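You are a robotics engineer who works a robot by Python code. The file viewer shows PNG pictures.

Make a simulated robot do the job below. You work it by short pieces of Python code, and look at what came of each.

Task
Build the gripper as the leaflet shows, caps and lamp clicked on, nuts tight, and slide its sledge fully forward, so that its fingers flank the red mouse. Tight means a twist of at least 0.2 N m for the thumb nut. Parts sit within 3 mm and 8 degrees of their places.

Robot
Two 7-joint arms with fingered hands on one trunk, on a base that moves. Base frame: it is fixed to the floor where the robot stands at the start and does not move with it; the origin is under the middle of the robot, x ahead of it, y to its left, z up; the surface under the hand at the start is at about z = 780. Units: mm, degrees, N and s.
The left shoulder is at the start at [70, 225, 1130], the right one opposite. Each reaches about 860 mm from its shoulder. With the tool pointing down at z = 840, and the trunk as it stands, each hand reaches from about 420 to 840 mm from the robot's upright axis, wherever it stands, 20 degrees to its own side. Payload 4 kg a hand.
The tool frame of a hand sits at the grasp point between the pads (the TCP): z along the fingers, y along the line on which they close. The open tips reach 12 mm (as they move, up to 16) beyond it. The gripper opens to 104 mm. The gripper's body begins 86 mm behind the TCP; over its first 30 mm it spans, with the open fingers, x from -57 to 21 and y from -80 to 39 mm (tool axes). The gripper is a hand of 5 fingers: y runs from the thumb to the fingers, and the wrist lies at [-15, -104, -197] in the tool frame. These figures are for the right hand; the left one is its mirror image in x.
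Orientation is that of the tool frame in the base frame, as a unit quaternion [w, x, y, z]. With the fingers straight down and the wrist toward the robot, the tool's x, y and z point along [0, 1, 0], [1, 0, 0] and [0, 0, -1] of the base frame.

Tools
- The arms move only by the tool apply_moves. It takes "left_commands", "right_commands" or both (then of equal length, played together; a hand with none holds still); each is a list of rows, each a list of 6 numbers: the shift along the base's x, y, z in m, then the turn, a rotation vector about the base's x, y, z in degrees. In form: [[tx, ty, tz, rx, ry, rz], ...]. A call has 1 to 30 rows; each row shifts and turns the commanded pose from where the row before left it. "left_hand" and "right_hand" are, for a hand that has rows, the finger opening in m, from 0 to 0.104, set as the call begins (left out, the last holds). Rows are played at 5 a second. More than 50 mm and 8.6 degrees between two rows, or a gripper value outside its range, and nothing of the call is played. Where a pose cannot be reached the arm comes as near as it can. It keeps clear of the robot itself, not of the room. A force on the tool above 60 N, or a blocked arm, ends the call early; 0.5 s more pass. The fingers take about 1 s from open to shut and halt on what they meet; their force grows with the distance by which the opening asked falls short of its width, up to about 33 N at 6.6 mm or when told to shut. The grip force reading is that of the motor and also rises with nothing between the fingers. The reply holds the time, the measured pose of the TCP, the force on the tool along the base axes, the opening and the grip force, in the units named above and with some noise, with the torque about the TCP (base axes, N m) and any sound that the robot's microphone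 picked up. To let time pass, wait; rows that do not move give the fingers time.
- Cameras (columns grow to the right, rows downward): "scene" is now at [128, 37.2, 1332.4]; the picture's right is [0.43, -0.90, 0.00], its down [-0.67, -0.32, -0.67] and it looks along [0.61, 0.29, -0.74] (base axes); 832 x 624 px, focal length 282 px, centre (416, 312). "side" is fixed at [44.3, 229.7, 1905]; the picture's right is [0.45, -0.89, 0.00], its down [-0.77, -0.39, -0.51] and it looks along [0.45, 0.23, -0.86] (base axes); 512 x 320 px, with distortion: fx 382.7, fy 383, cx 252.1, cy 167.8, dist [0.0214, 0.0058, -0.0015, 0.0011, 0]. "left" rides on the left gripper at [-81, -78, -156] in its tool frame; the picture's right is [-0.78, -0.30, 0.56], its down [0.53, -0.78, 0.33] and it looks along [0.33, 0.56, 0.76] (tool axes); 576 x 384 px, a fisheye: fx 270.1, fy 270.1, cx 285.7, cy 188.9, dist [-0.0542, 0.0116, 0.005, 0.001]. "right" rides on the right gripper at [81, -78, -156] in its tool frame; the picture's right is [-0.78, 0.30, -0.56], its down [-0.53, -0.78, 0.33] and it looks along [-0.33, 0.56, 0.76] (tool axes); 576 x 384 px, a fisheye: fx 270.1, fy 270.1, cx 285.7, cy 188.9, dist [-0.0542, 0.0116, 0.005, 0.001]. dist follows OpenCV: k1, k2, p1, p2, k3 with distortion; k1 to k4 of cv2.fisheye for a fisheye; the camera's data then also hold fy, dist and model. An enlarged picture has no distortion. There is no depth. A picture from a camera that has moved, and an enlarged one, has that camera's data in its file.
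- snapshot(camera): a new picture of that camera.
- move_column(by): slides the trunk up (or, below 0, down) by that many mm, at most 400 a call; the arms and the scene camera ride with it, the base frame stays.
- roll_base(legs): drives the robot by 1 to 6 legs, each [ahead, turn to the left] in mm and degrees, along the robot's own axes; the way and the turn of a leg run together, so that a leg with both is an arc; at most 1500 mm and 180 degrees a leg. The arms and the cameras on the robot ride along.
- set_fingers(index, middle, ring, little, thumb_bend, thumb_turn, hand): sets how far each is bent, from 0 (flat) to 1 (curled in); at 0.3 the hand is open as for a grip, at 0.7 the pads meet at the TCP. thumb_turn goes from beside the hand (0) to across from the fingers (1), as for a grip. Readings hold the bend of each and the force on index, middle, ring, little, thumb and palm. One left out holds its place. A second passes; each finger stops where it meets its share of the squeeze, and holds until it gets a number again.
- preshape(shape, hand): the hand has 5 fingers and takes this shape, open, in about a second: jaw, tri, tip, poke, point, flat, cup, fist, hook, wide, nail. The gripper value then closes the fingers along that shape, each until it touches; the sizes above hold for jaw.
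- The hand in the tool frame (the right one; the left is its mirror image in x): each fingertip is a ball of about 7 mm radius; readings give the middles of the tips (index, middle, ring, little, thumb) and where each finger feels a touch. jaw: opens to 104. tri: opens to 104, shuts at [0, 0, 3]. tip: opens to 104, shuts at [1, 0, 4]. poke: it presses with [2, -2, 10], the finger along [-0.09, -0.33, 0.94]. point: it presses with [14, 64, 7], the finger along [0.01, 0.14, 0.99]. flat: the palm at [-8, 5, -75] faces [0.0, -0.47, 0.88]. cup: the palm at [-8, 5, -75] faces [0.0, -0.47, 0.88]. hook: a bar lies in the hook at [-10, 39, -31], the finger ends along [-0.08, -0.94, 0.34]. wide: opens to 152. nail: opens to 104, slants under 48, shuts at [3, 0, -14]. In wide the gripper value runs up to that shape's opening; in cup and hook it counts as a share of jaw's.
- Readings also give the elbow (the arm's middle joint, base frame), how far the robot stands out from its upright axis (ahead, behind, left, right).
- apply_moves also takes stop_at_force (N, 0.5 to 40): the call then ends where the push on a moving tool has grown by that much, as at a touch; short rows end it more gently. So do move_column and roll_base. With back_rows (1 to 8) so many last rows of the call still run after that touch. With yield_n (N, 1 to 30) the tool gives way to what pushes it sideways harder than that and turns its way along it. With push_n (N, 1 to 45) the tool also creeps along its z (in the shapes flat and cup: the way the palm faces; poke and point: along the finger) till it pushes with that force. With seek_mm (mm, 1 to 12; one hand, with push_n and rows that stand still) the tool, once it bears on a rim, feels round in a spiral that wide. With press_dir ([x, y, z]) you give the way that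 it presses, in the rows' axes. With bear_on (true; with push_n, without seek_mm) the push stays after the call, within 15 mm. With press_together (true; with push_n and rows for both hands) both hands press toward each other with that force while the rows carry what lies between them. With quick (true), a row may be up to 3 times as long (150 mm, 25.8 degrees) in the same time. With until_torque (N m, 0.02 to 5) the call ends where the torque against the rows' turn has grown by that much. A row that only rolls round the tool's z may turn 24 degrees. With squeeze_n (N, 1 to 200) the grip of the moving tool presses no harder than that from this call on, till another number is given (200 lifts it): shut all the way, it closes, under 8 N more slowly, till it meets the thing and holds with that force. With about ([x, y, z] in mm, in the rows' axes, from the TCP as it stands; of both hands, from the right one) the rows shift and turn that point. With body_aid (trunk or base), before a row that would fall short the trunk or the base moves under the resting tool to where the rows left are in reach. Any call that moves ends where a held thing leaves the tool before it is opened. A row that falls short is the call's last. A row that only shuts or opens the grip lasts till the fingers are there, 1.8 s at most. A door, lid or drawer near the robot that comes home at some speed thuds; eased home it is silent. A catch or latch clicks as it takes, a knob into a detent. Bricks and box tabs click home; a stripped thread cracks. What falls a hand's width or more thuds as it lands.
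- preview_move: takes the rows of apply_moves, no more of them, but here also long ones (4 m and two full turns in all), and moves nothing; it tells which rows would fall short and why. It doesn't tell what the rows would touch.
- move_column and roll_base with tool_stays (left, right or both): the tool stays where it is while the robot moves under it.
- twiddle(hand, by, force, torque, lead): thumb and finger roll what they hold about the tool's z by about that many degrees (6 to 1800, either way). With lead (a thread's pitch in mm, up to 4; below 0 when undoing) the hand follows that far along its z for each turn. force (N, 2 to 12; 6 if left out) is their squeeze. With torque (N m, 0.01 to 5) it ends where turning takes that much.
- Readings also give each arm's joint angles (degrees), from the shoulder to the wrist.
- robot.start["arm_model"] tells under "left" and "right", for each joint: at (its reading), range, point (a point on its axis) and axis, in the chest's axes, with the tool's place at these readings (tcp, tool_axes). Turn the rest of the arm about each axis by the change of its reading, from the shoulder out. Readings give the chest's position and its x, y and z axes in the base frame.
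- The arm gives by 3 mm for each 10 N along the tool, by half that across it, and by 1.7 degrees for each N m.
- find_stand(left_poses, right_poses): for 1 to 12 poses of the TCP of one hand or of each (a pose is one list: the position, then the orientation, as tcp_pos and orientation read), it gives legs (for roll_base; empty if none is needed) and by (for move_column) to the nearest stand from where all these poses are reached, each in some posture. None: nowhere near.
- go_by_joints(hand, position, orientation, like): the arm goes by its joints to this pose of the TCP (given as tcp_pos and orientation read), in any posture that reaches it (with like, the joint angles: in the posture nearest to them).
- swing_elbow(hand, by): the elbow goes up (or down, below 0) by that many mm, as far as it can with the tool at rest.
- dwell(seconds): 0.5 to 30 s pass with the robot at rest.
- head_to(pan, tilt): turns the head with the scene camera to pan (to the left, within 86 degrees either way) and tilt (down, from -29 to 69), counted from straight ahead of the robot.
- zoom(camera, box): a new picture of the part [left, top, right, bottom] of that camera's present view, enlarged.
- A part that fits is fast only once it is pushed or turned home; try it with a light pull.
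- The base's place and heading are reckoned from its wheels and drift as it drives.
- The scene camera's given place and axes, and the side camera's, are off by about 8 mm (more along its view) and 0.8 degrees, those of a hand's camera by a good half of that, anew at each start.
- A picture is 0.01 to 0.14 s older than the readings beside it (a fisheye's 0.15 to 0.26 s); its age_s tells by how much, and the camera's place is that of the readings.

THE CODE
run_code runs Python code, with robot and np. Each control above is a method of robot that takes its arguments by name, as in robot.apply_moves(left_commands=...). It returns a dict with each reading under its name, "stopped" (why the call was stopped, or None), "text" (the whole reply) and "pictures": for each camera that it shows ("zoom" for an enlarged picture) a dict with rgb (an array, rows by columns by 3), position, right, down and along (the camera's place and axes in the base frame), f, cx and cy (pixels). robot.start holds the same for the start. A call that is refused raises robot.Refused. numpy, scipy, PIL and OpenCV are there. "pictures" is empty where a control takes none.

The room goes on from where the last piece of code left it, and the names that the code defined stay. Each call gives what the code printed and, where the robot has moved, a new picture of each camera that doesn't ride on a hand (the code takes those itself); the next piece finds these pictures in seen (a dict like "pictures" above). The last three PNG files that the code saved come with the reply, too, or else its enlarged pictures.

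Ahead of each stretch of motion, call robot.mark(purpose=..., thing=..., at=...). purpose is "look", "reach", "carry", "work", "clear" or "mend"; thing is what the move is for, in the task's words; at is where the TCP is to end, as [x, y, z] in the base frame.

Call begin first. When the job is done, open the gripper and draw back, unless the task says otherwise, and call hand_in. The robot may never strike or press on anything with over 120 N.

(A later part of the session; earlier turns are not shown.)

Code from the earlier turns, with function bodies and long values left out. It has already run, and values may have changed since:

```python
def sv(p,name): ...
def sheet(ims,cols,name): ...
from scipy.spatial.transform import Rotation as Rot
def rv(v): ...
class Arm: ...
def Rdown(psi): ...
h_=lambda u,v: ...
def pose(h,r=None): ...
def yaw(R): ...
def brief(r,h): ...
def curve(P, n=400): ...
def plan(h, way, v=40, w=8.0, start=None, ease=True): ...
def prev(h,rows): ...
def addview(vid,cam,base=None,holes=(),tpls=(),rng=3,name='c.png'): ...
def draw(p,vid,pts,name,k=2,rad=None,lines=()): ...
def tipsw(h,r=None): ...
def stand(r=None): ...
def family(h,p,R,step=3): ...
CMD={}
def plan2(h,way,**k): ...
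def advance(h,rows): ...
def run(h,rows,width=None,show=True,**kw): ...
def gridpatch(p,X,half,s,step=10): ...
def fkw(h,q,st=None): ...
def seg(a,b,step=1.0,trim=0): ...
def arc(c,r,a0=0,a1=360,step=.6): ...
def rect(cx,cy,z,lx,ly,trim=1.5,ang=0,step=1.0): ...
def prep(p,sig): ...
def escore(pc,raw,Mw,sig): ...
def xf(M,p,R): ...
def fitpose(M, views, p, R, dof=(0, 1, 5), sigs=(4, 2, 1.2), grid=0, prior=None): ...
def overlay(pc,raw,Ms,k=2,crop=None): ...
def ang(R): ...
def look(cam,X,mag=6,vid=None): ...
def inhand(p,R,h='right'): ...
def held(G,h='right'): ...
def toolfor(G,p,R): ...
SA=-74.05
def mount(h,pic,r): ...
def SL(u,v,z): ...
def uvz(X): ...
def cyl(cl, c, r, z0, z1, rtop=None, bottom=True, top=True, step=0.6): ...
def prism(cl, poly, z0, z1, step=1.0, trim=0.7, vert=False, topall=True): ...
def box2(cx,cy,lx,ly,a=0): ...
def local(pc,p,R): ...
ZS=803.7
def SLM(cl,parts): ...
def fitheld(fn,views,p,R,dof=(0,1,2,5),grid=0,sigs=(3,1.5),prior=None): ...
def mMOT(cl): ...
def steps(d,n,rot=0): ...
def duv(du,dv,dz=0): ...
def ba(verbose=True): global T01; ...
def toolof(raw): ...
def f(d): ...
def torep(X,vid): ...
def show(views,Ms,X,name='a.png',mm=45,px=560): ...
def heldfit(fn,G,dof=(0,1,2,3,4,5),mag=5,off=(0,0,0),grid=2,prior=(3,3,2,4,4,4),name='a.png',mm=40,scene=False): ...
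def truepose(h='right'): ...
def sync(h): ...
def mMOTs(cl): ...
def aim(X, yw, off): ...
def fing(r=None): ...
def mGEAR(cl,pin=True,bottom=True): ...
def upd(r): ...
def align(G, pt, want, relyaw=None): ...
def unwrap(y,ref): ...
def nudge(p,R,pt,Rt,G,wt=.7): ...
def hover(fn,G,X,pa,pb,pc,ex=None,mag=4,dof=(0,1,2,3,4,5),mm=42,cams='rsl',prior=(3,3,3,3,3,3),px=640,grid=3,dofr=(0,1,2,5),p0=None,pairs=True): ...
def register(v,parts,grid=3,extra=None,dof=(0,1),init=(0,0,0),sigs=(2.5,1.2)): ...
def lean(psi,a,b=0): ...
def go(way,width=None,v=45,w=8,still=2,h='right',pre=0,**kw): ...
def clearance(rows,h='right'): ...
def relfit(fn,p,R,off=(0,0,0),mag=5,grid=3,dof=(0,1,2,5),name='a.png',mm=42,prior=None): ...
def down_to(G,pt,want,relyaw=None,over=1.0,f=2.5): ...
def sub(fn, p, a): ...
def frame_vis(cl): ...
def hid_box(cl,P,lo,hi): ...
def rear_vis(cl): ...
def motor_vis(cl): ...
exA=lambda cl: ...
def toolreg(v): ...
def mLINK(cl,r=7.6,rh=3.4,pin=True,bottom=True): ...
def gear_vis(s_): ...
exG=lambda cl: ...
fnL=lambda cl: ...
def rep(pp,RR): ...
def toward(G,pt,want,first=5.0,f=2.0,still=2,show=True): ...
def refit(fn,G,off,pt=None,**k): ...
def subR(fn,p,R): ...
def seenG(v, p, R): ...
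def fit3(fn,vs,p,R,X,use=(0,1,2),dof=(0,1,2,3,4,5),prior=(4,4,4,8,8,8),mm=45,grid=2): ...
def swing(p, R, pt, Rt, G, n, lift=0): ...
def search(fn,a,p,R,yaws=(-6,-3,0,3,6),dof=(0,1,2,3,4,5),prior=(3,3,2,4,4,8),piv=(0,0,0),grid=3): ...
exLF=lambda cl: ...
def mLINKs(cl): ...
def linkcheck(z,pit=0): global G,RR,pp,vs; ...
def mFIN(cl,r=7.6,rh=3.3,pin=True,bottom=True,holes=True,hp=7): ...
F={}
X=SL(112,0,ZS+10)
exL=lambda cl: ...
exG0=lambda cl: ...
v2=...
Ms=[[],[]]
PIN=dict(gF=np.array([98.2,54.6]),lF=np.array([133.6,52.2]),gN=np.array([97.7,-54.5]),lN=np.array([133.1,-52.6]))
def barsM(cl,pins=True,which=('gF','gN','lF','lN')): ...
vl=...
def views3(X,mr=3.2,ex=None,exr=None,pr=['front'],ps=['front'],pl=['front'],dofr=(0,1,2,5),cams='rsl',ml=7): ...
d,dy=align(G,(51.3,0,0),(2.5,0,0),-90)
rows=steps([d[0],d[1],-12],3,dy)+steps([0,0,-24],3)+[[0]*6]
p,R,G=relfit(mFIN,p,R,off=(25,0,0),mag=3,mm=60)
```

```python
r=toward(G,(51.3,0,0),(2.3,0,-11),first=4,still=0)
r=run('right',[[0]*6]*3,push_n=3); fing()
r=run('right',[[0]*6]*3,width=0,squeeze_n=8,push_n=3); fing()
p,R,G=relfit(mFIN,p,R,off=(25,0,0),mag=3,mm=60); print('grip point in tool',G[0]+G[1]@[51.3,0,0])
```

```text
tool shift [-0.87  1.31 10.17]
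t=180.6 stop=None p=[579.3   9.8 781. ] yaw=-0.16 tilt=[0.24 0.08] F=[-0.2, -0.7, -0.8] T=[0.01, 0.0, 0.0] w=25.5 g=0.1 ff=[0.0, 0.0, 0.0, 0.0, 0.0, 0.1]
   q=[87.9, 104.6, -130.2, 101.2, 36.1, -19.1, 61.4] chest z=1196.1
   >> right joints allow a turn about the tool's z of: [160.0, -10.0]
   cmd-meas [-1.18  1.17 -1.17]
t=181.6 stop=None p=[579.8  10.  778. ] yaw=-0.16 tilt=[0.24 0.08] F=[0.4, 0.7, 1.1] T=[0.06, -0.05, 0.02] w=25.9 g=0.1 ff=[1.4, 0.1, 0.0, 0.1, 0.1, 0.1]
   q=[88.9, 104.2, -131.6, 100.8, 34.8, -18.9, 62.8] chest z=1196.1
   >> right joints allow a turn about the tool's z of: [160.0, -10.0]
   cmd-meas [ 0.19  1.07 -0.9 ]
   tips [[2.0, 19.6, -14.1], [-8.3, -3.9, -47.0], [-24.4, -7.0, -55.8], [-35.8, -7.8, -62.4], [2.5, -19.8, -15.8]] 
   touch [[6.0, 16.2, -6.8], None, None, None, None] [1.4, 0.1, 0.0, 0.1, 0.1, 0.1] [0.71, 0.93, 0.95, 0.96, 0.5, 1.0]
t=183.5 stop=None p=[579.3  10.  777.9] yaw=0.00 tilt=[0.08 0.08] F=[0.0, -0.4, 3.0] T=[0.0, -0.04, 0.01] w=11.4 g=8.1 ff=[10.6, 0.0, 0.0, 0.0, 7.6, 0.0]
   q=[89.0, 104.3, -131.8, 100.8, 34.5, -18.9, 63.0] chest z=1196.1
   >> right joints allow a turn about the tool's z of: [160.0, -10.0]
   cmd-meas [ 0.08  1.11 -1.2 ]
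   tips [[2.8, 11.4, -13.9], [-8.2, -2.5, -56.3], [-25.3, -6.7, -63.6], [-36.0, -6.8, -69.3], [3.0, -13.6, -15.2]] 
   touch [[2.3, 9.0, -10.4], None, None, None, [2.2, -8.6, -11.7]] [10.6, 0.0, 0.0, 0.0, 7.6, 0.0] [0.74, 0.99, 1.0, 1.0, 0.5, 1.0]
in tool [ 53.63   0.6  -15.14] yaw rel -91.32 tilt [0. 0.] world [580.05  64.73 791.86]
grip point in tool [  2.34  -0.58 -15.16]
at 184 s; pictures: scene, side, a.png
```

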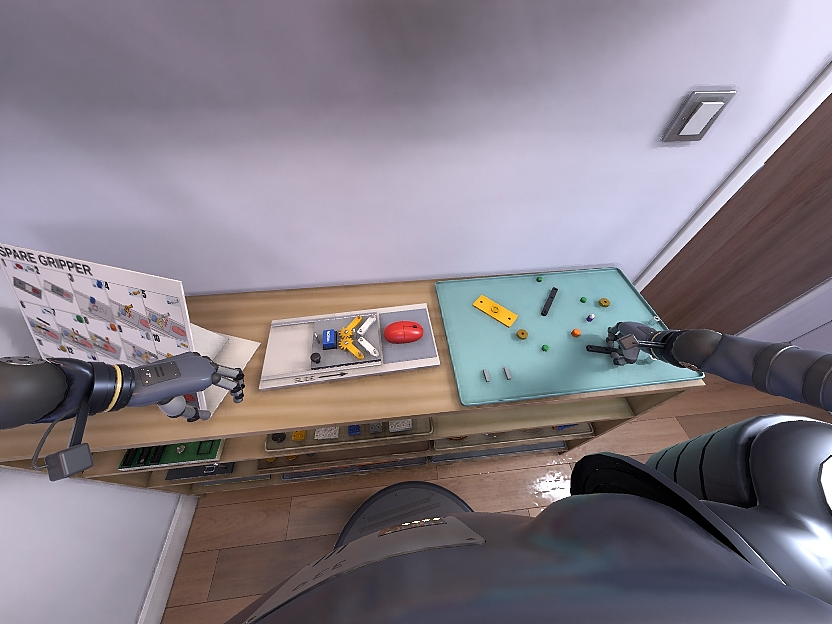

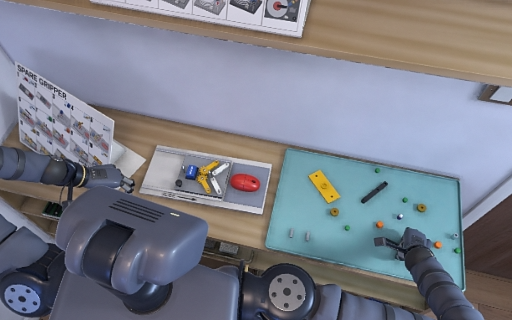

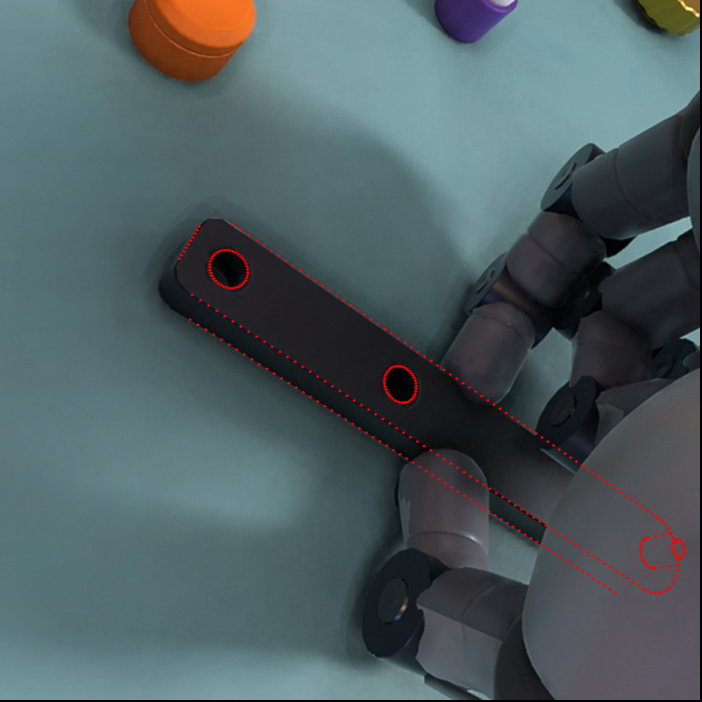

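```python
aF=np.degrees(np.arctan2(*(PIN['lF']-PIN['gF'])[::-1])); cF=(PIN['lF']+PIN['gF'])/2-18.06*np.array([np.cos(np.radians(aF)),np.sin(np.radians(aF))]); print(aF,cF)
tp,ty,tl=toolfor(G,SL(*cF,ZS+15.8),rv([0,0,SA+aF])); print(tp,ty)
robot.mark(purpose='carry',thing='first black finger',at=[float(x) for x in tp])
r=run('right',steps([0,0,16],2)+[[0]*6]*2); fing()
p,R,G=refit(mFIN,G,(25,0,0),pt=(51.3,0,0),mag=3,mm=60,dof=(0,1,2,3,4,5),prior=(3,3,2,5,5,5))
b=look('scene',p+R@[50,0,0],8); sv(b[1],'b.png')
```

```text
-3.8785245028477044 [97.88 54.62]
[588.24 594.55 804.34] 13.387195088743255
t=184.5 stop=None p=[579.9   9.3 794. ] yaw=-0.16 tilt=[-0.08  0.24] F=[-0.5, 0.3, 0.2] T=[0.01, 0.03, 0.01] w=11.1 g=8.0 ff=[6.6, 0.0, 0.1, 0.0, 6.6, 0.0]
   q=[84.7, 105.7, -125.5, 102.5, 39.9, -20.1, 57.7] chest z=1196.1
   >> right joints allow a turn about the tool's z of: [150.0, -10.0]
   cmd-meas [-0.52  1.81 -1.3 ]
   tips [[2.8, 11.4, -13.9], [-8.1, -1.8, -58.2], [-24.9, -4.4, -65.4], [-37.3, -4.9, -70.8], [3.0, -13.6, -15.2]] 
   touch [[1.3, 6.3, -11.1], None, None, None, [0.7, -8.5, -11.9]] [6.6, 0.0, 0.1, 0.0, 6.6, 0.0] [0.74, 1.0, 1.0, 1.0, 0.5, 1.0]
in tool [ 53.24   1.31 -13.25] yaw rel -90.45 tilt [-3.69  0.51] world [581.12  62.63 806.75]
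point in tool [  1.94   0.91 -12.84]
at 185 s; pictures: scene, side, a.png, b.png
```

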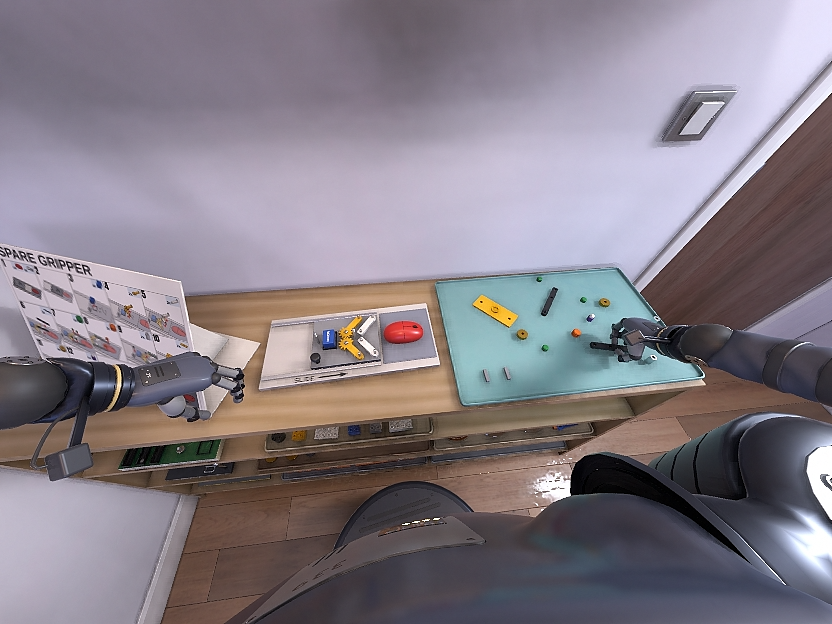

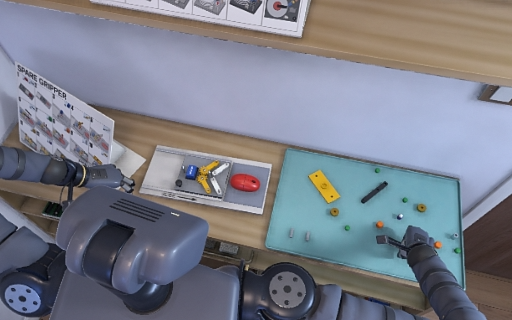

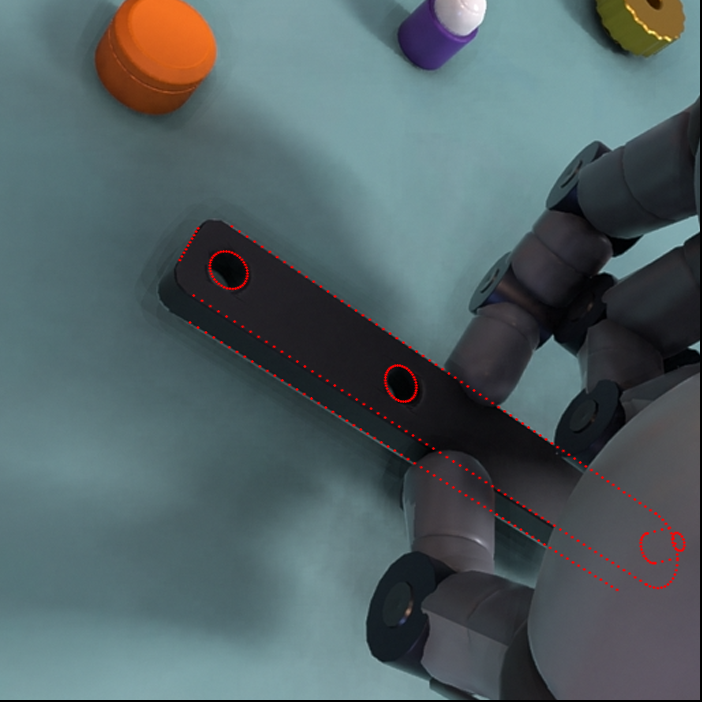

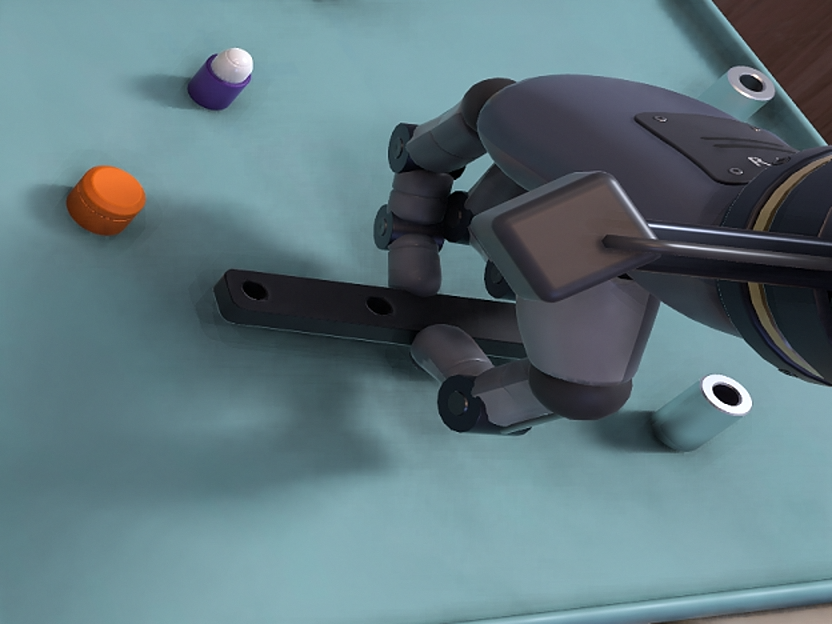

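```python
G=(np.array([53.5,0.7,-14.5]),rv([0,0,0])@Rdown(0).T@rv([0,0,-91.0]))
Rt=rv([0,0,SA+aF]); pt=SL(*cF,ZS+34)
tp,ty,tl=toolfor(G,pt,Rt); print(tp,ty,tl)
sync('right'); p0=CMD['right'][0]
way=[(p0+[0,22,30],0.5),((590,280,848),6),(tp+duv(45,0,22),ty-.5),(tp+duv(4,0,10),ty),(tp,ty)]
r=go(way,v=40,w=7,still=3); fing()
X=SL(118,42,ZS+22)
vs=views3(X,mr=2.8); pp,RR=fit3(mFIN,vs,pt,Rt,X,grid=4,mm=50); G=seenG(vs[0],pp,RR)
def holes(pp,RR,s_):
    e=[]
    for k,x in(('g',0),('l',36.12)):
        q=uvz(pp+RR@[x,0,-7.8])-[0,0,ZS]; e.append(np.r_[q[:2]-PIN[k+s_],q[2]])
    print('hole errors',e); return np.array(e)
e=holes(pp,RR,'F')
```

```text
[587.86 594.59 823.2 ] 13.071475497152287 [ 0.  0. -0.]
rows 20 wall 105
t=188.6 stop=None p=[587.6 596.1 820.9] yaw=13.07 tilt=[-0.14 -0.18] F=[0.5, -0.3, -0.7] T=[0.0, -0.01, 0.0] w=11.0 g=8.0 ff=[7.1, 0.1, 0.1, 0.1, 7.2, 0.1]
   q=[80.3, 21.4, -109.7, 94.8, 38.5, -70.7, 101.3] chest z=1200.9
   >> right joints allow a turn about the tool's z of: [120.0, -60.0]
   cmd-meas [ 0.26 -1.51  2.3 ]
   tips [[2.8, 11.4, -13.9], [-8.1, -1.8, -58.2], [-25.3, -3.3, -64.7], [-37.3, -4.9, -70.8], [3.0, -13.6, -15.2]] 
   touch [[0.5, 7.1, -11.2], None, None, None, [0.4, -8.1, -12.7]] [7.1, 0.1, 0.1, 0.1, 7.2, 0.1] [0.74, 1.0, 1.0, 1.0, 0.5, 1.0]
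[(array([-1.14,  1.04, -0.05]), 0.17), (array([ 0.97, -0.16,  1.55]), 0.0), (array([-0.75,  1.8 ,  3.75]), 0.0)]
[0, 1] uvz [97.17 53.35 33.83] ang -2.03 tilt [-5.08  2.29]
[0, 2] uvz [98.03 54.84 31.71] ang -3.82 tilt [-3.43 -0.12]
[1, 2] uvz [97.09 53.69 32.56] ang -3.25 tilt [-2.73  0.32]
[0, 1, 2] uvz [97.3  53.92 32.44] ang -3.18 tilt [-2.85  0.42]
hole errors [array([-0.98, -1.07, 24.65]), array([-0.32, -0.67, 24.38])]
at 189 s; pictures: scene, side, a.png
```

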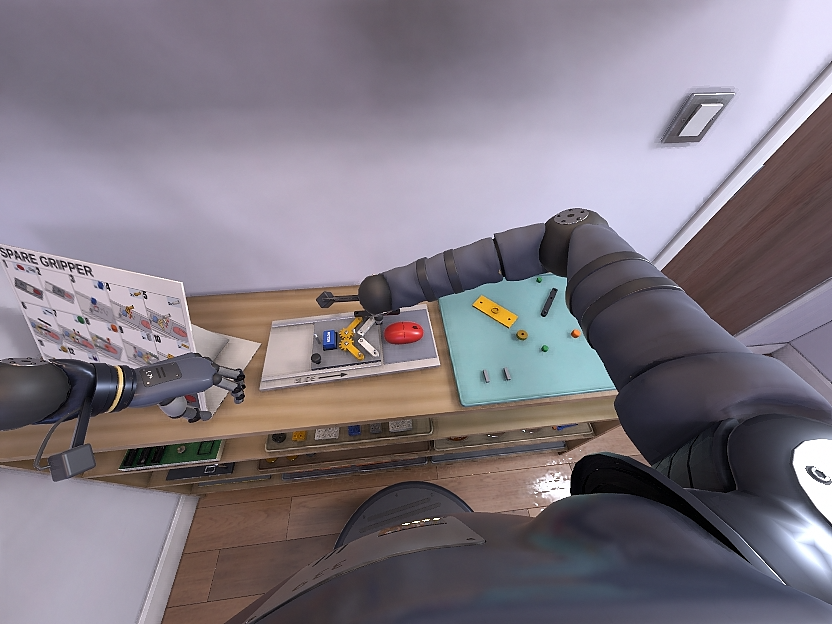

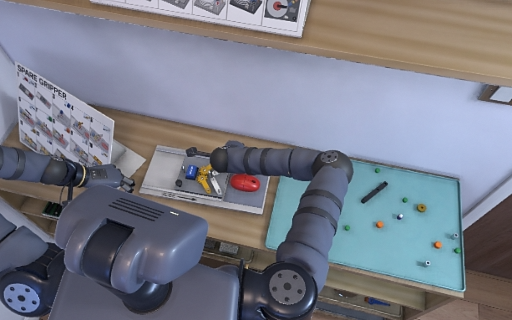

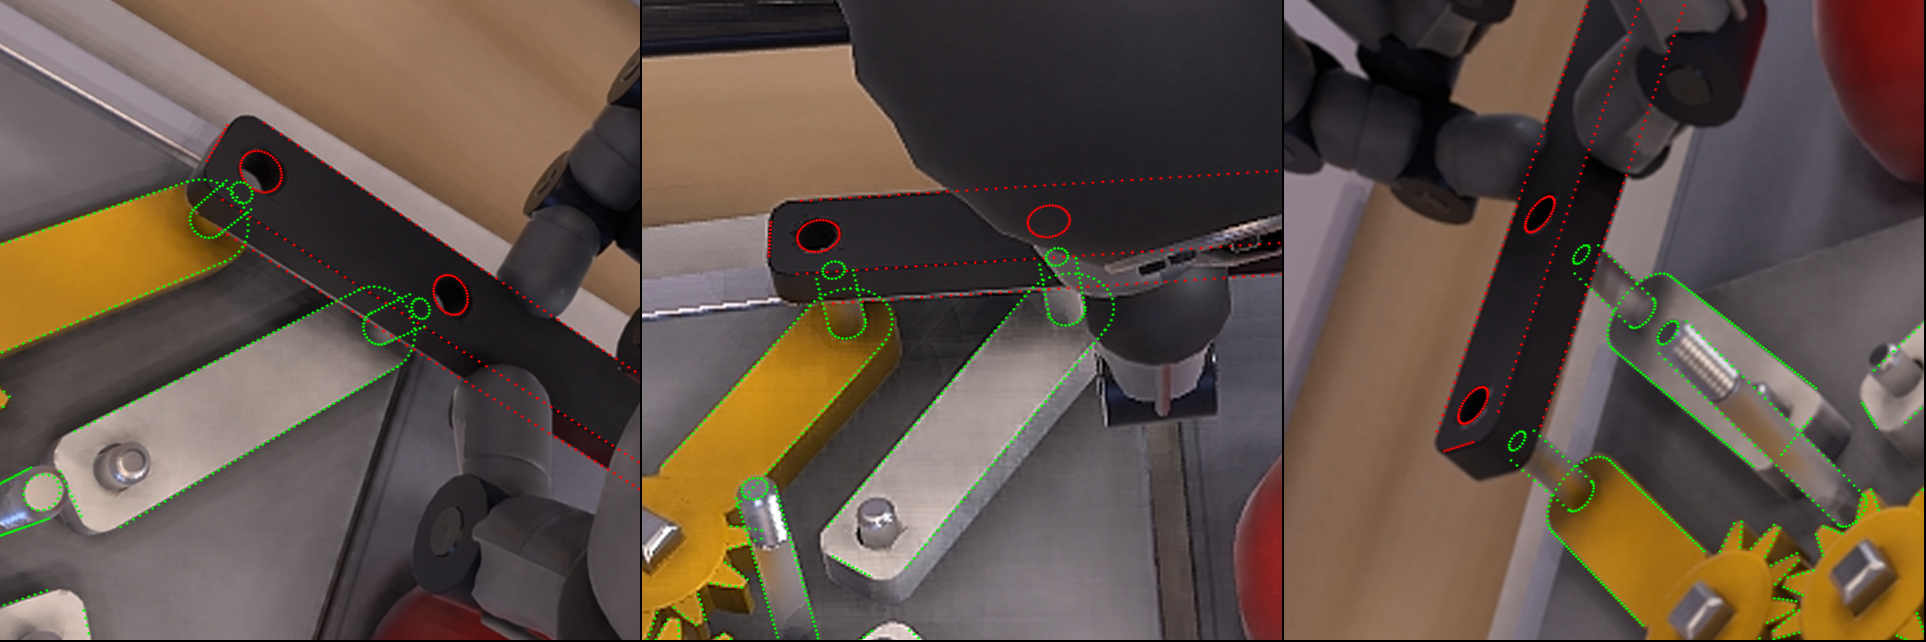

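```python
def mkFIN(t,r):
    def f(cl):
        o=[seg([-3,r,0],[45,r,0],1),seg([-3,-r,0],[45,-r,0],1),seg([-r,-3.5,0],[-r,3.5,0],.7),arc([0,0,0],3.3,0,360,.5),arc([36.12,0,0],3.3,0,360,.5)]
        if abs(cl[1])>20: o.append(seg([-3,r*np.sign(cl[1]),-t],[42,r*np.sign(cl[1]),-t],1))
        if cl[0]<-20: o.append(seg([-r,-3.5,-t],[-r,3.5,-t],.7))
        M=np.vstack(o)
        if np.linalg.norm(cl)>420: M=M[M[:,0]<18]
        return M
    return f
for t in(7.5,8,8.5):
    for r_ in(7.5,7.8):
        p_,R_,Ms=fitheld(mkFIN(t,r_),vs,pp,RR,dof=(0,1,2,3,4,5),sigs=(1.8,1.1),prior=(4,4,4,8,8,8)); print(t,r_,round(float(sum(escore(v[0],v[1],m,1.1) for v,m in zip(vs,Ms))),3),end=' '); rep(p_,R_)
p_,R_,Ms=fitheld(mkFIN(8,7.5),vs,pp,RR,dof=(0,1,2,3,4,5),sigs=(1.8,1.1),prior=(4,4,4,8,8,8)); e=holes(p_,R_,'F')
show(vs,Ms,SL(112,52,ZS+26),mm=32,px=640)
```

```text
7.5 7.5 4.715 uvz [97.24 54.34 32.19] ang -2.32 tilt [-2.37  1.94]
7.5 7.8 4.665 uvz [97.34 54.12 32.29] ang -3.0 tilt [-3.19  1.64]
8 7.5 4.694 uvz [97.18 54.08 32.43] ang -2.46 tilt [-3.11  1.57]
8 7.8 4.663 uvz [97.47 54.24 32.3 ] ang -4.19 tilt [-3.8  -0.18]
8.5 7.5 4.669 uvz [97.22 54.14 32.48] ang -3.12 tilt [-3.48  0.5 ]
8.5 7.8 4.551 uvz [97.48 54.23 32.39] ang -3.39 tilt [-5.61 -0.22]
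hole errors [array([-1.25, -0.94, 24.64]), array([-0.58, -0.09, 23.65])]
at 189 s; pictures: a.png
```

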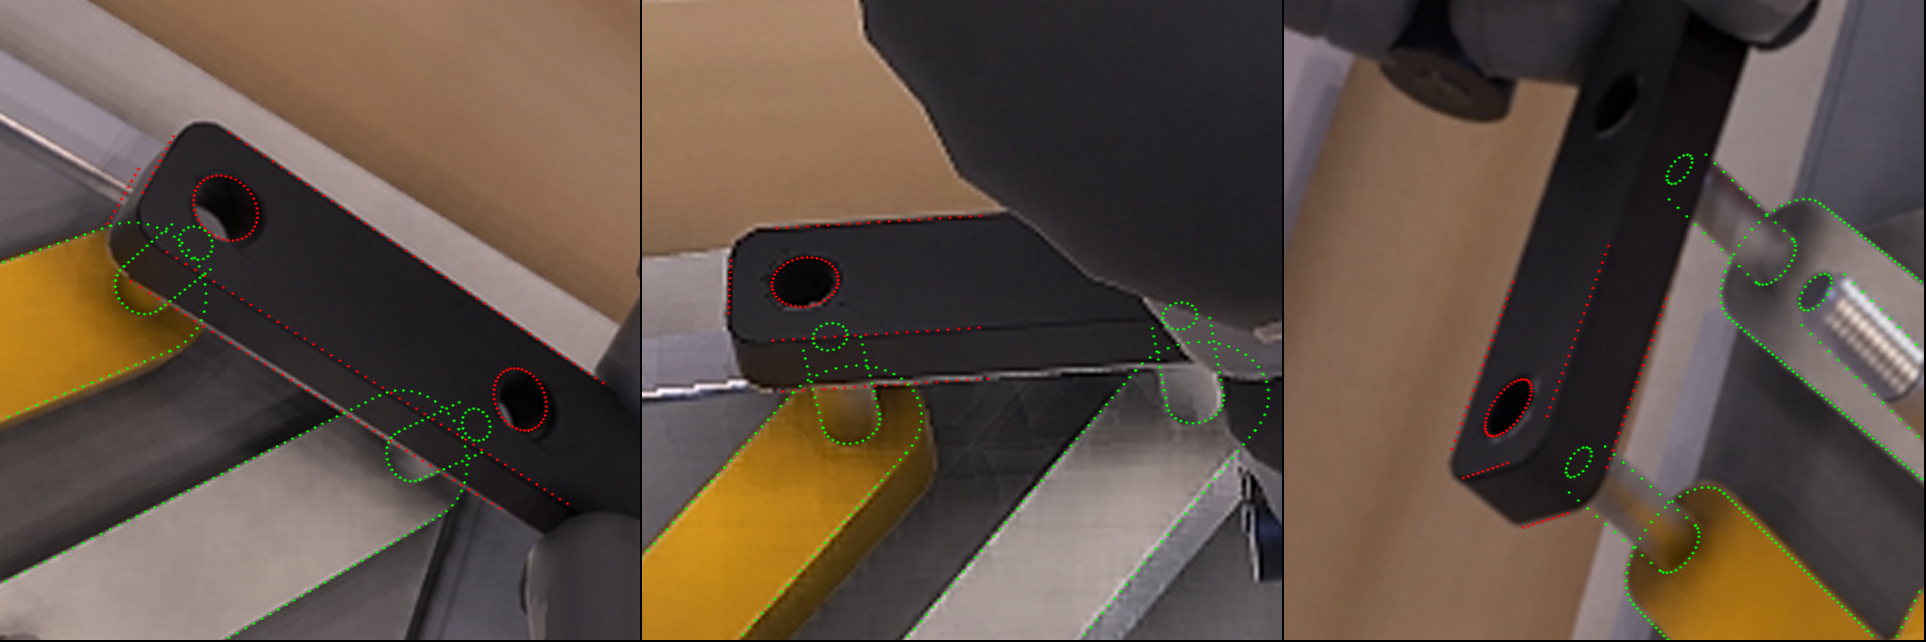

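```python
pp=SL(97.3,54.1,ZS+32.4); RR=rv([0,0,SA-3.2])@rv([-2.2,.5,0]); G=seenG(vs[0],pp,RR)
rows=swing(pp,RR,SL(cF[0]+.05,cF[1],ZS+31.6),Rt,G,1)+[[0]*6]+steps([0,0,-6],2)+[[0]*6]
r=run('right',rows,stop_at_force=3); fing()
def fincheck(z,s_,c,Rt,use=(0,1,2),mr=2.8):
    global vs,pp,RR,G
    X=SL(118,42*(1 if s_=='F' else -1),ZS+z-8)
    vs=views3(X,mr=mr,ex=lambda cl: barsM(cl,pins=False)); cand=[]
    for dz in np.arange(-3,9.1,1):
        p1=SL(*c,ZS+z+dz)
        for pit in(0,np.degrees(dz/51)):
            R1=Rt@rv([0,pit,0]); cand.append((sum(escore(vs[i][0],vs[i][1],xf(mFIN(local(vs[i][0],p1,R1),pin=False),p1,R1),2.5) for i in use),p1,R1))
    _,p1,R1=max(cand,key=lambda t:t[0])
    pp,RR,Ms=fitheld(mFIN,[vs[i] for i in use],p1,R1,dof=(0,1,2,3,4,5),sigs=(3,1.8,1.2),prior=(4,4,4,4,4,4)); rep(pp,RR)
    show(vs,[xf(mFIN(local(v[0],pp,RR)),pp,RR) for v in vs],X,mm=50,px=640); G=seenG(vs[0],pp,RR); return holes(pp,RR,s_)
e=fincheck(25.5,'F',cF,Rt)
```

```text
t=189.8 stop=None p=[588.4 594.5 815.1] yaw=12.52 tilt=[-0.18 -2.79] F=[-0.7, -0.1, 0.3] T=[-0.05, -0.02, -0.03] w=11.0 g=8.0 ff=[7.3, 0.1, 0.0, 0.0, 7.4, 0.0]
   q=[79.2, 20.7, -110.5, 94.8, 34.9, -72.3, 103.6] chest z=1200.9
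   >> right joints allow a turn about the tool's z of: [130.0, -60.0]
   cmd-meas [ 0.09 -0.52  1.79]
   tips [[2.8, 11.4, -13.9], [-8.1, -1.8, -58.2], [-25.3, -3.3, -64.7], [-37.3, -4.9, -70.8], [3.0, -13.6, -15.2]] 
   touch [[1.4, 7.0, -10.9], None, None, None, [1.7, -8.0, -12.7]] [7.3, 0.1, 0.0, 0.0, 7.4, 0.0] [0.74, 1.0, 1.0, 1.0, 0.5, 1.0]
[(array([ 0.21,  0.43, -0.18]), -0.07), (array([ 0.96, -0.15,  1.55]), 0.0), (array([-0.44,  1.03,  3.75]), 0.0)]
uvz [98.05 53.92 26.14] ang -4.02 tilt [-1.84 -0.7 ]
hole errors [array([-0.07, -0.93, 18.34]), array([ 0.56, -1.06, 18.78])]
at 190 s; pictures: scene, side, a.png
```

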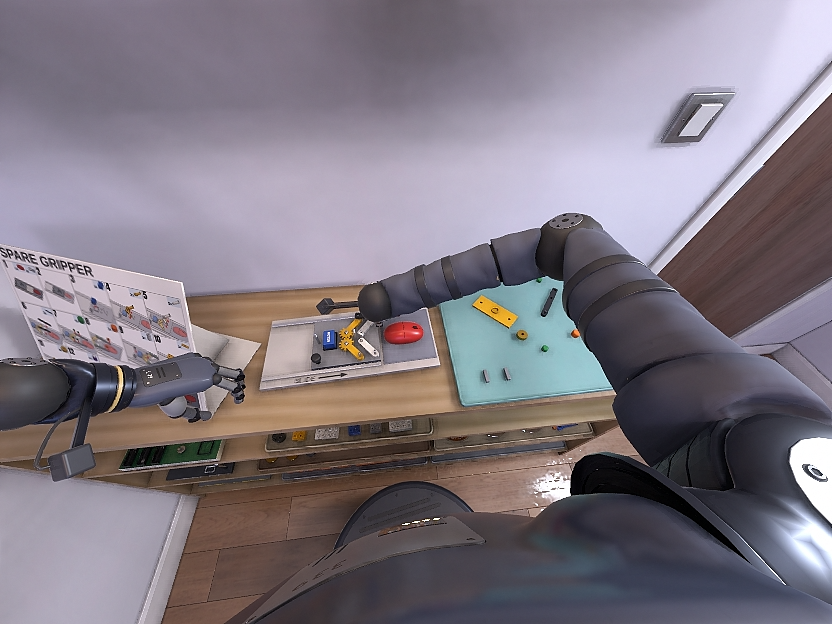

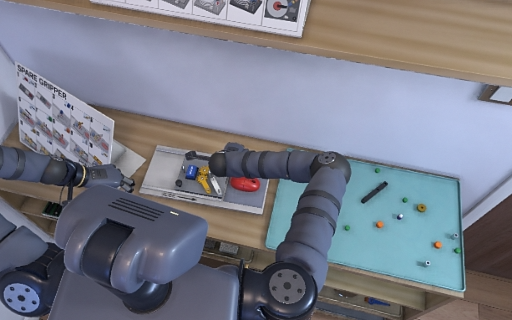

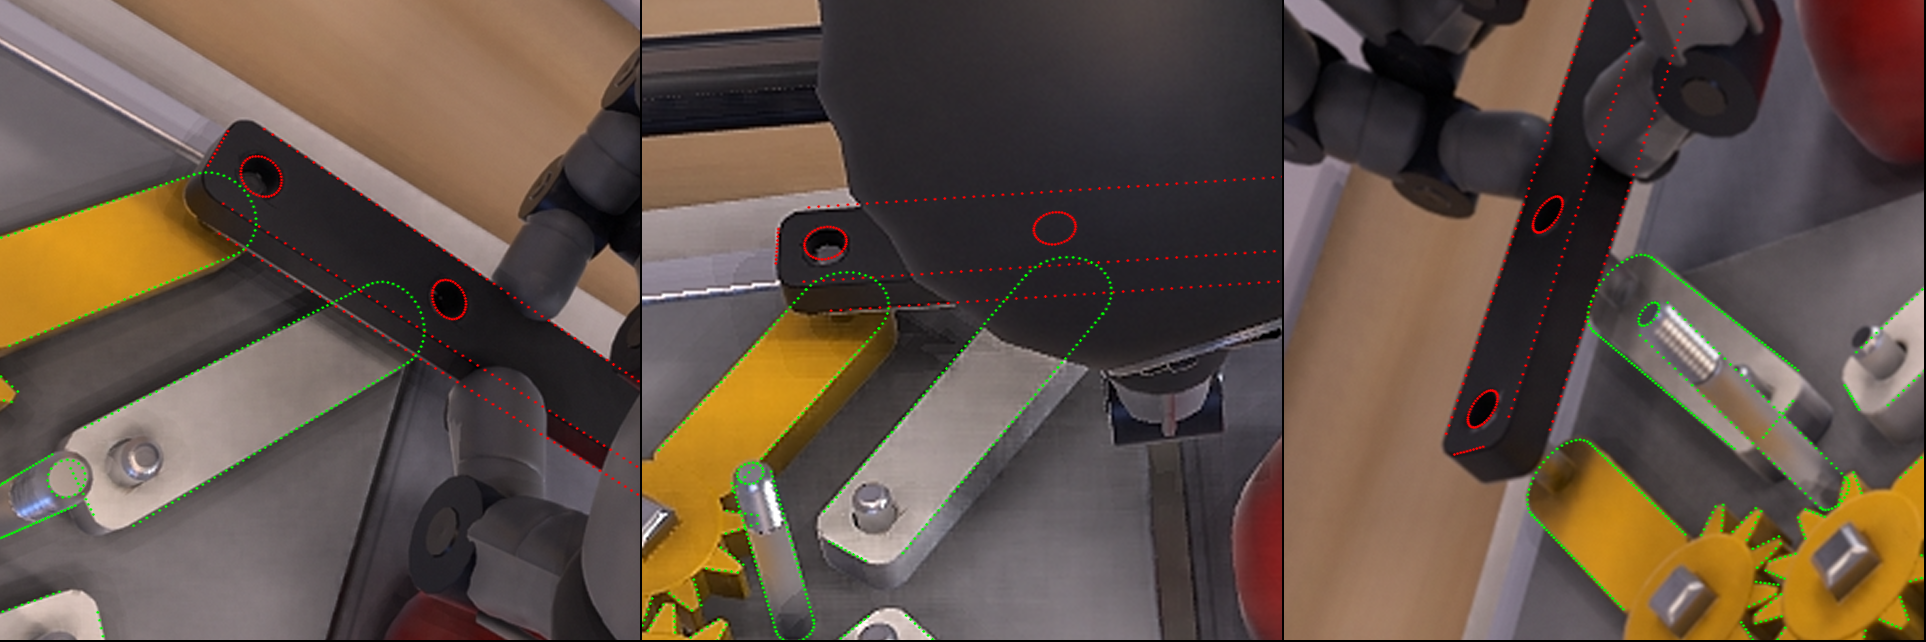

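```python
r=run('right',steps(duv(0,.3,-11.2),4)+[[0]*6],stop_at_force=3); fing()
e=fincheck(16,'F',cF,Rt,use=(0,2))
```

```text
t=191.0 stop=None p=[589.4 594.5 805.5] yaw=12.52 tilt=[-0.18 -2.79] F=[0.2, 0.2, 0.1] T=[0.0, 0.0, -0.02] w=11.1 g=8.4 ff=[7.7, 0.0, 0.1, 0.0, 7.6, 0.0]
   q=[78.0, 20.4, -110.8, 93.7, 33.8, -71.6, 103.9] chest z=1200.9
   >> right joints allow a turn about the tool's z of: [120.0, -60.0]
   cmd-meas [-0.62 -0.43  0.19]
   tips [[2.8, 11.4, -13.9], [-8.1, -1.8, -58.2], [-25.3, -3.3, -64.7], [-37.3, -4.9, -70.8], [3.0, -13.6, -15.2]] 
   touch [[1.4, 6.9, -11.2], None, None, None, [0.5, -7.7, -11.7]] [7.7, 0.0, 0.1, 0.0, 7.6, 0.0] [0.74, 1.0, 1.0, 1.0, 0.5, 1.0]
[(array([-1.58,  0.79,  1.27]), -0.17), (array([ 0.94, -0.27,  1.55]), 0.0), (array([-0.1 ,  0.78,  3.75]), 0.0)]
uvz [97.4  52.77 21.6 ] ang -1.95 tilt [-17.49   3.6 ]
hole errors [array([-1.35, -4.16, 14.18]), array([-0.72, -2.99, 11.89])]
at 191 s; pictures: scene, side, a.png
```

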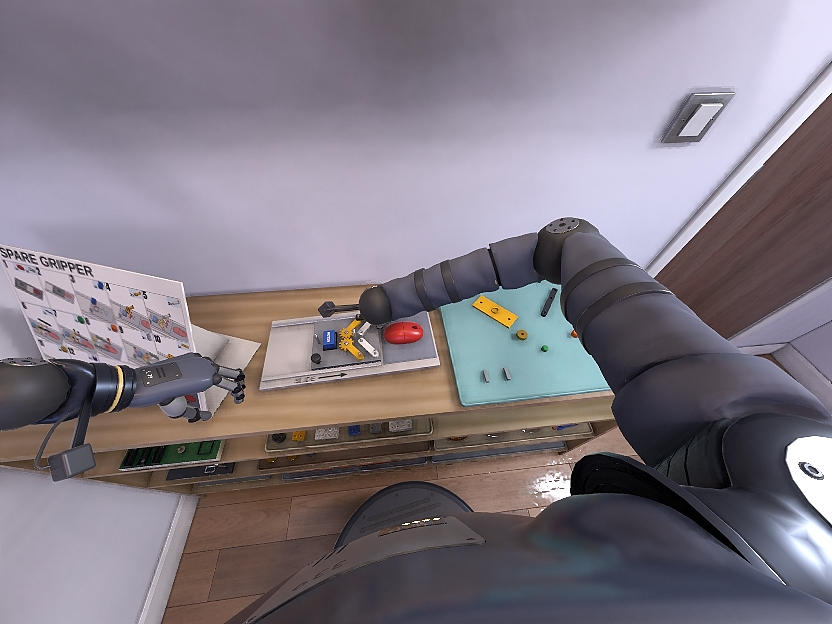

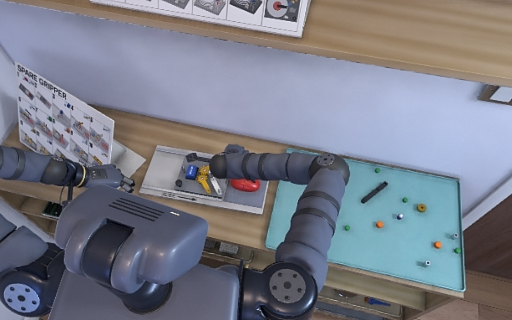

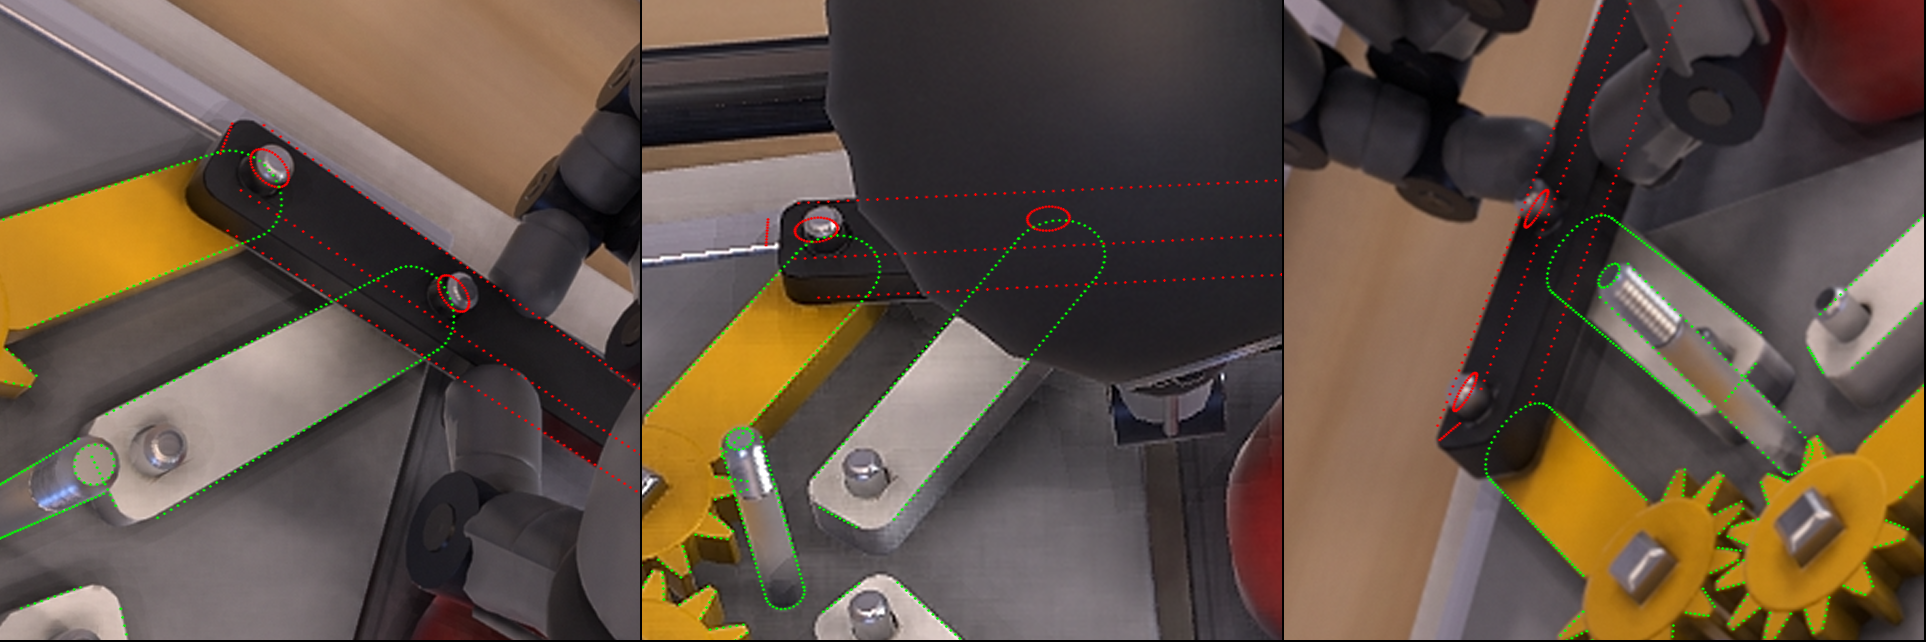

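```python
r=run('right',steps([0,0,-1.8],2),stop_at_force=2)
robot.mark(purpose='clear',thing='first black finger',at=[float(x) for x in CMD['right'][0]+[0,0,25]])
r=run('right',[[0]*6]*2,width=26); fing()
X=SL(125,45,ZS+16)
ims=[look('right',X,3.)[1]['rgb'],look('left',X,6)[1]['rgb']]; sheet(ims,2,'a.png')
sync('right')
def prev(way,v=150,w=25):
    rows=plan2('right',way,v=v,w=w); t=robot.preview_move(right_commands=rows)['text']; print(len(rows),'wall',round(clearance(rows)),t)
p,R=F['f2a']; gp=p+R@[51.3,0,0]; p0=CMD['right'][0]
aN=np.degrees(np.arctan2(*(PIN['lN']-PIN['gN'])[::-1])); cN=(PIN['lN']+PIN['gN'])/2-18.06*np.array([np.cos(np.radians(aN)),np.sin(np.radians(aN))]); print(aN,cN)
gN=SL(*cN,805)+rv([0,0,SA+aN])@[51.3,0,0]
for ln in(0,12,18):
    prev([(p0+[0,0,40],12),((660,300,850),-60),(np.r_[gp[:2],830],-115.2,lean(-115.2,ln)),(np.r_[gp[:2],779],-115.2,lean(-115.2,ln))])
prev([(p0+[0,0,40],12),(np.r_[gp[:2],830],64.8),(np.r_[gp[:2],779],64.8),(np.r_[gp[:2],840],64.8),((600,400,850),140),(gN+[0,0,40],SA+aN+270),(gN,SA+aN+270)])
```

```text
t=192.2 stop=stopped in row 2 (right hand): the force on the tool changed by as much as was asked; the commanded pose now lies on the row's line, as far along as the tool got p=[589.4 595.1 804.9] yaw=12.52 tilt=[-0.18 -2.79] F=[-0.2, -0.4, 0.2] T=[0.0, 0.01, 0.01] w=11.3 g=7.8 ff=[7.7, 0.0, 0.0, 0.0, 7.7, 0.0]
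   q=[77.9, 20.3, -110.7, 93.5, 33.8, -71.6, 103.8] chest z=1200.9
   >> right joints allow a turn about the tool's z of: [120.0, -60.0]
   >> stopped in row 2 (right hand): the force on the tool changed by as much as was asked; the commanded pose now lies on the row's line, as far along as the tool got
   cmd-meas [-1.52  1.48 -1.26]
t=193.8 stop=None p=[589.5 595.2 804.5] yaw=12.52 tilt=[-0.18 -2.79] F=[-0.2, 0.2, 0.2] T=[-0.01, -0.01, 0.0] w=25.2 g=0.1 ff=[0.0, 0.0, 0.0, 0.0, 0.0, 0.0]
   q=[77.9, 20.3, -110.7, 93.5, 33.8, -71.5, 103.8] chest z=1200.9
   >> right joints allow a turn about the tool's z of: [120.0, -60.0]
   cmd-meas [-1.62  1.38 -0.86]
   tips [[1.7, 20.4, -14.6], [-8.0, -3.3, -48.4], [-26.2, -5.9, -56.3], [-35.8, -7.7, -61.8], [2.8, -20.7, -15.2]] 
   touch None [0.0, 0.0, 0.0, 0.0, 0.0, 0.0] [0.71, 0.93, 0.96, 0.96, 0.5, 1.0]
3.07224937410208 [ 97.37 -54.52]
7 wall -21 every row is in reach
right fingertips at the last pose, as now bent (base frame): [[716.0, 118.0, 795.0], [717.0, 143.0, 829.0], [703.0, 153.0, 837.0], [694.0, 159.0, 843.0], [734.0, 155.0, 796.0]]
7 wall 6 every row is in reach
right fingertips at the last pose, as now bent (base frame): [[714.0, 119.0, 795.0], [708.0, 147.0, 826.0], [693.0, 158.0, 831.0], [683.0, 165.0, 834.0], [731.0, 157.0, 796.0]]
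7 wall 20 every row is in reach
right fingertips at the last pose, as now bent (base frame): [[712.0, 120.0, 795.0], [704.0, 149.0, 824.0], [688.0, 160.0, 826.0], [678.0, 167.0, 829.0], [729.0, 157.0, 796.0]]
11 wall 56 every row is in reach
right fingertips at the last pose, as now bent (base frame): [[471.0, 558.0, 821.0], [489.0, 575.0, 855.0], [487.0, 592.0, 863.0], [485.0, 603.0, 869.0], [510.0, 572.0, 822.0]]
at 194 s; pictures: scene, side, a.png
```

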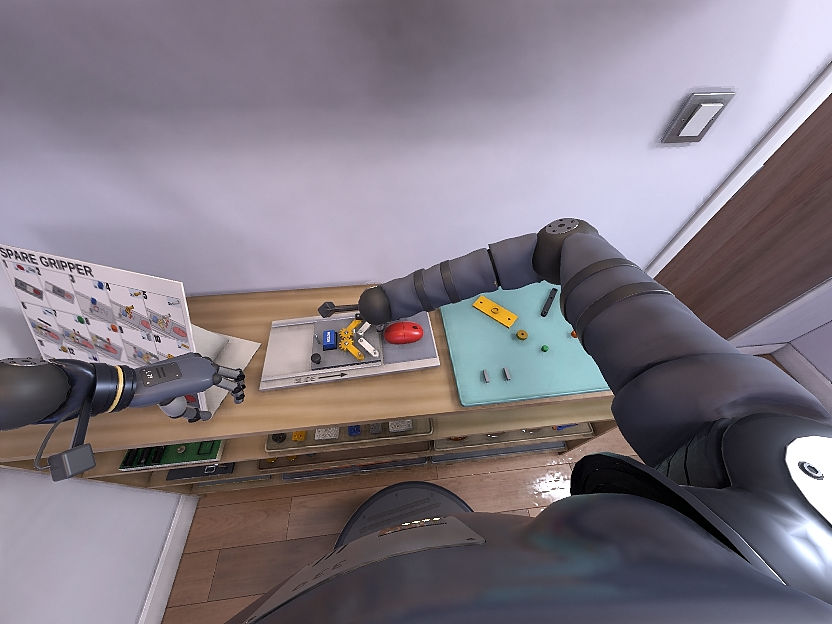

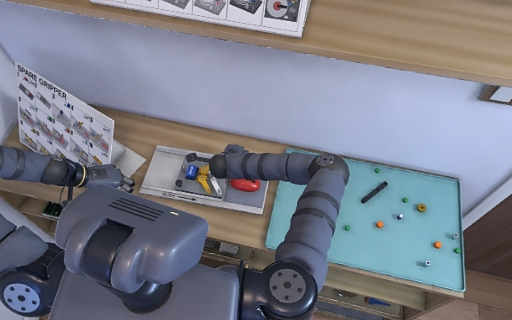

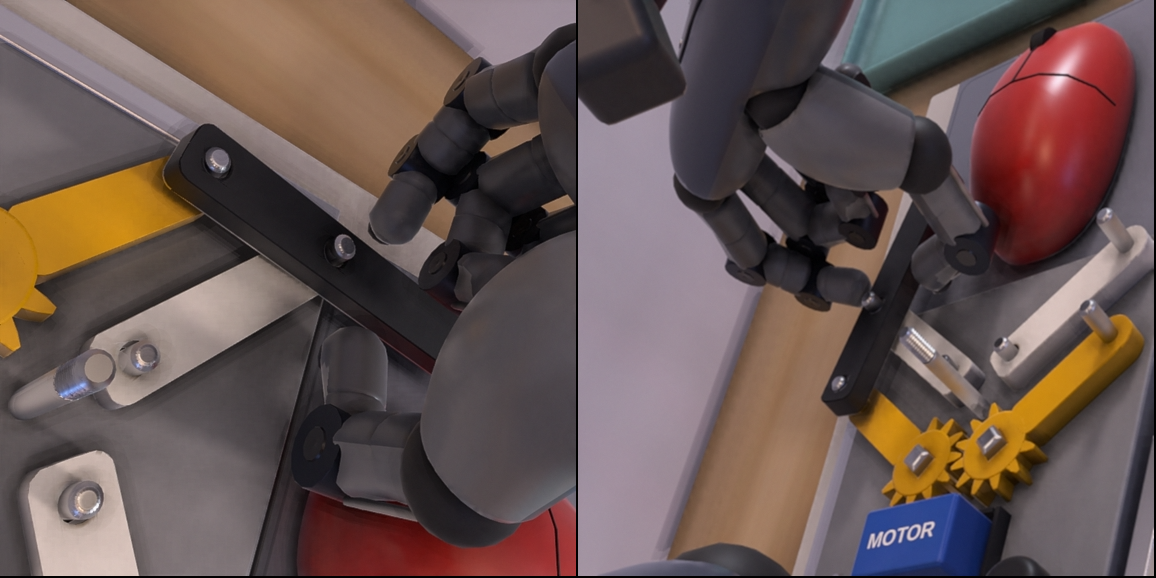

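```python
yw=64.8; tgt=gp-2.3*Rdown(yw)[:,0]; tgt[2]=797
p0=CMD['right'][0]; y0=yaw(CMD['right'][1]); l0=np.degrees(Rot.from_matrix(CMD['right'][1]@Rdown(y0).T).as_rotvec())
robot.mark(purpose='reach',thing='second black finger',at=[float(x) for x in tgt-[0,0,19]])
way=[(p0+[0,0,26],y0,l0),(p0+[22,-90,42],y0+10,l0*.5),(tgt+[-14,45,32],yw-5),(tgt,yw)]
r=go(way,v=42,w=7,still=3)
if r: p,R,G=relfit(mFIN,p,R,off=(65,0,0),mag=2.8,mm=70); print('grip point in tool',G[0]+G[1]@[51.3,0,0])
```

```text
rows 17 wall 53
t=197.4 stop=None p=[724.9 136.7 799.2] yaw=64.82 tilt=[-0.25 -0.06] F=[-0.3, 0.4, -0.6] T=[-0.01, -0.02, 0.0] w=25.3 g=0.0 ff=[0.1, 0.0, 0.1, 0.0, 0.1, 0.0]
   q=[66.7, 69.8, -97.6, 57.5, 142.6, -47.3, -82.6] chest z=1201.1
   >> right joints allow a turn about the tool's z of: [30.0, -30.0]
   cmd-meas [-0.79  1.41 -2.2 ]
in tool [-46.33   1.84   6.3 ] yaw rel 89.96 tilt [0. 0.] world [767.74 119.12 792.28]
grip point in tool [4.97 1.87 6.39]
at 197 s; pictures: scene, side, a.png
```

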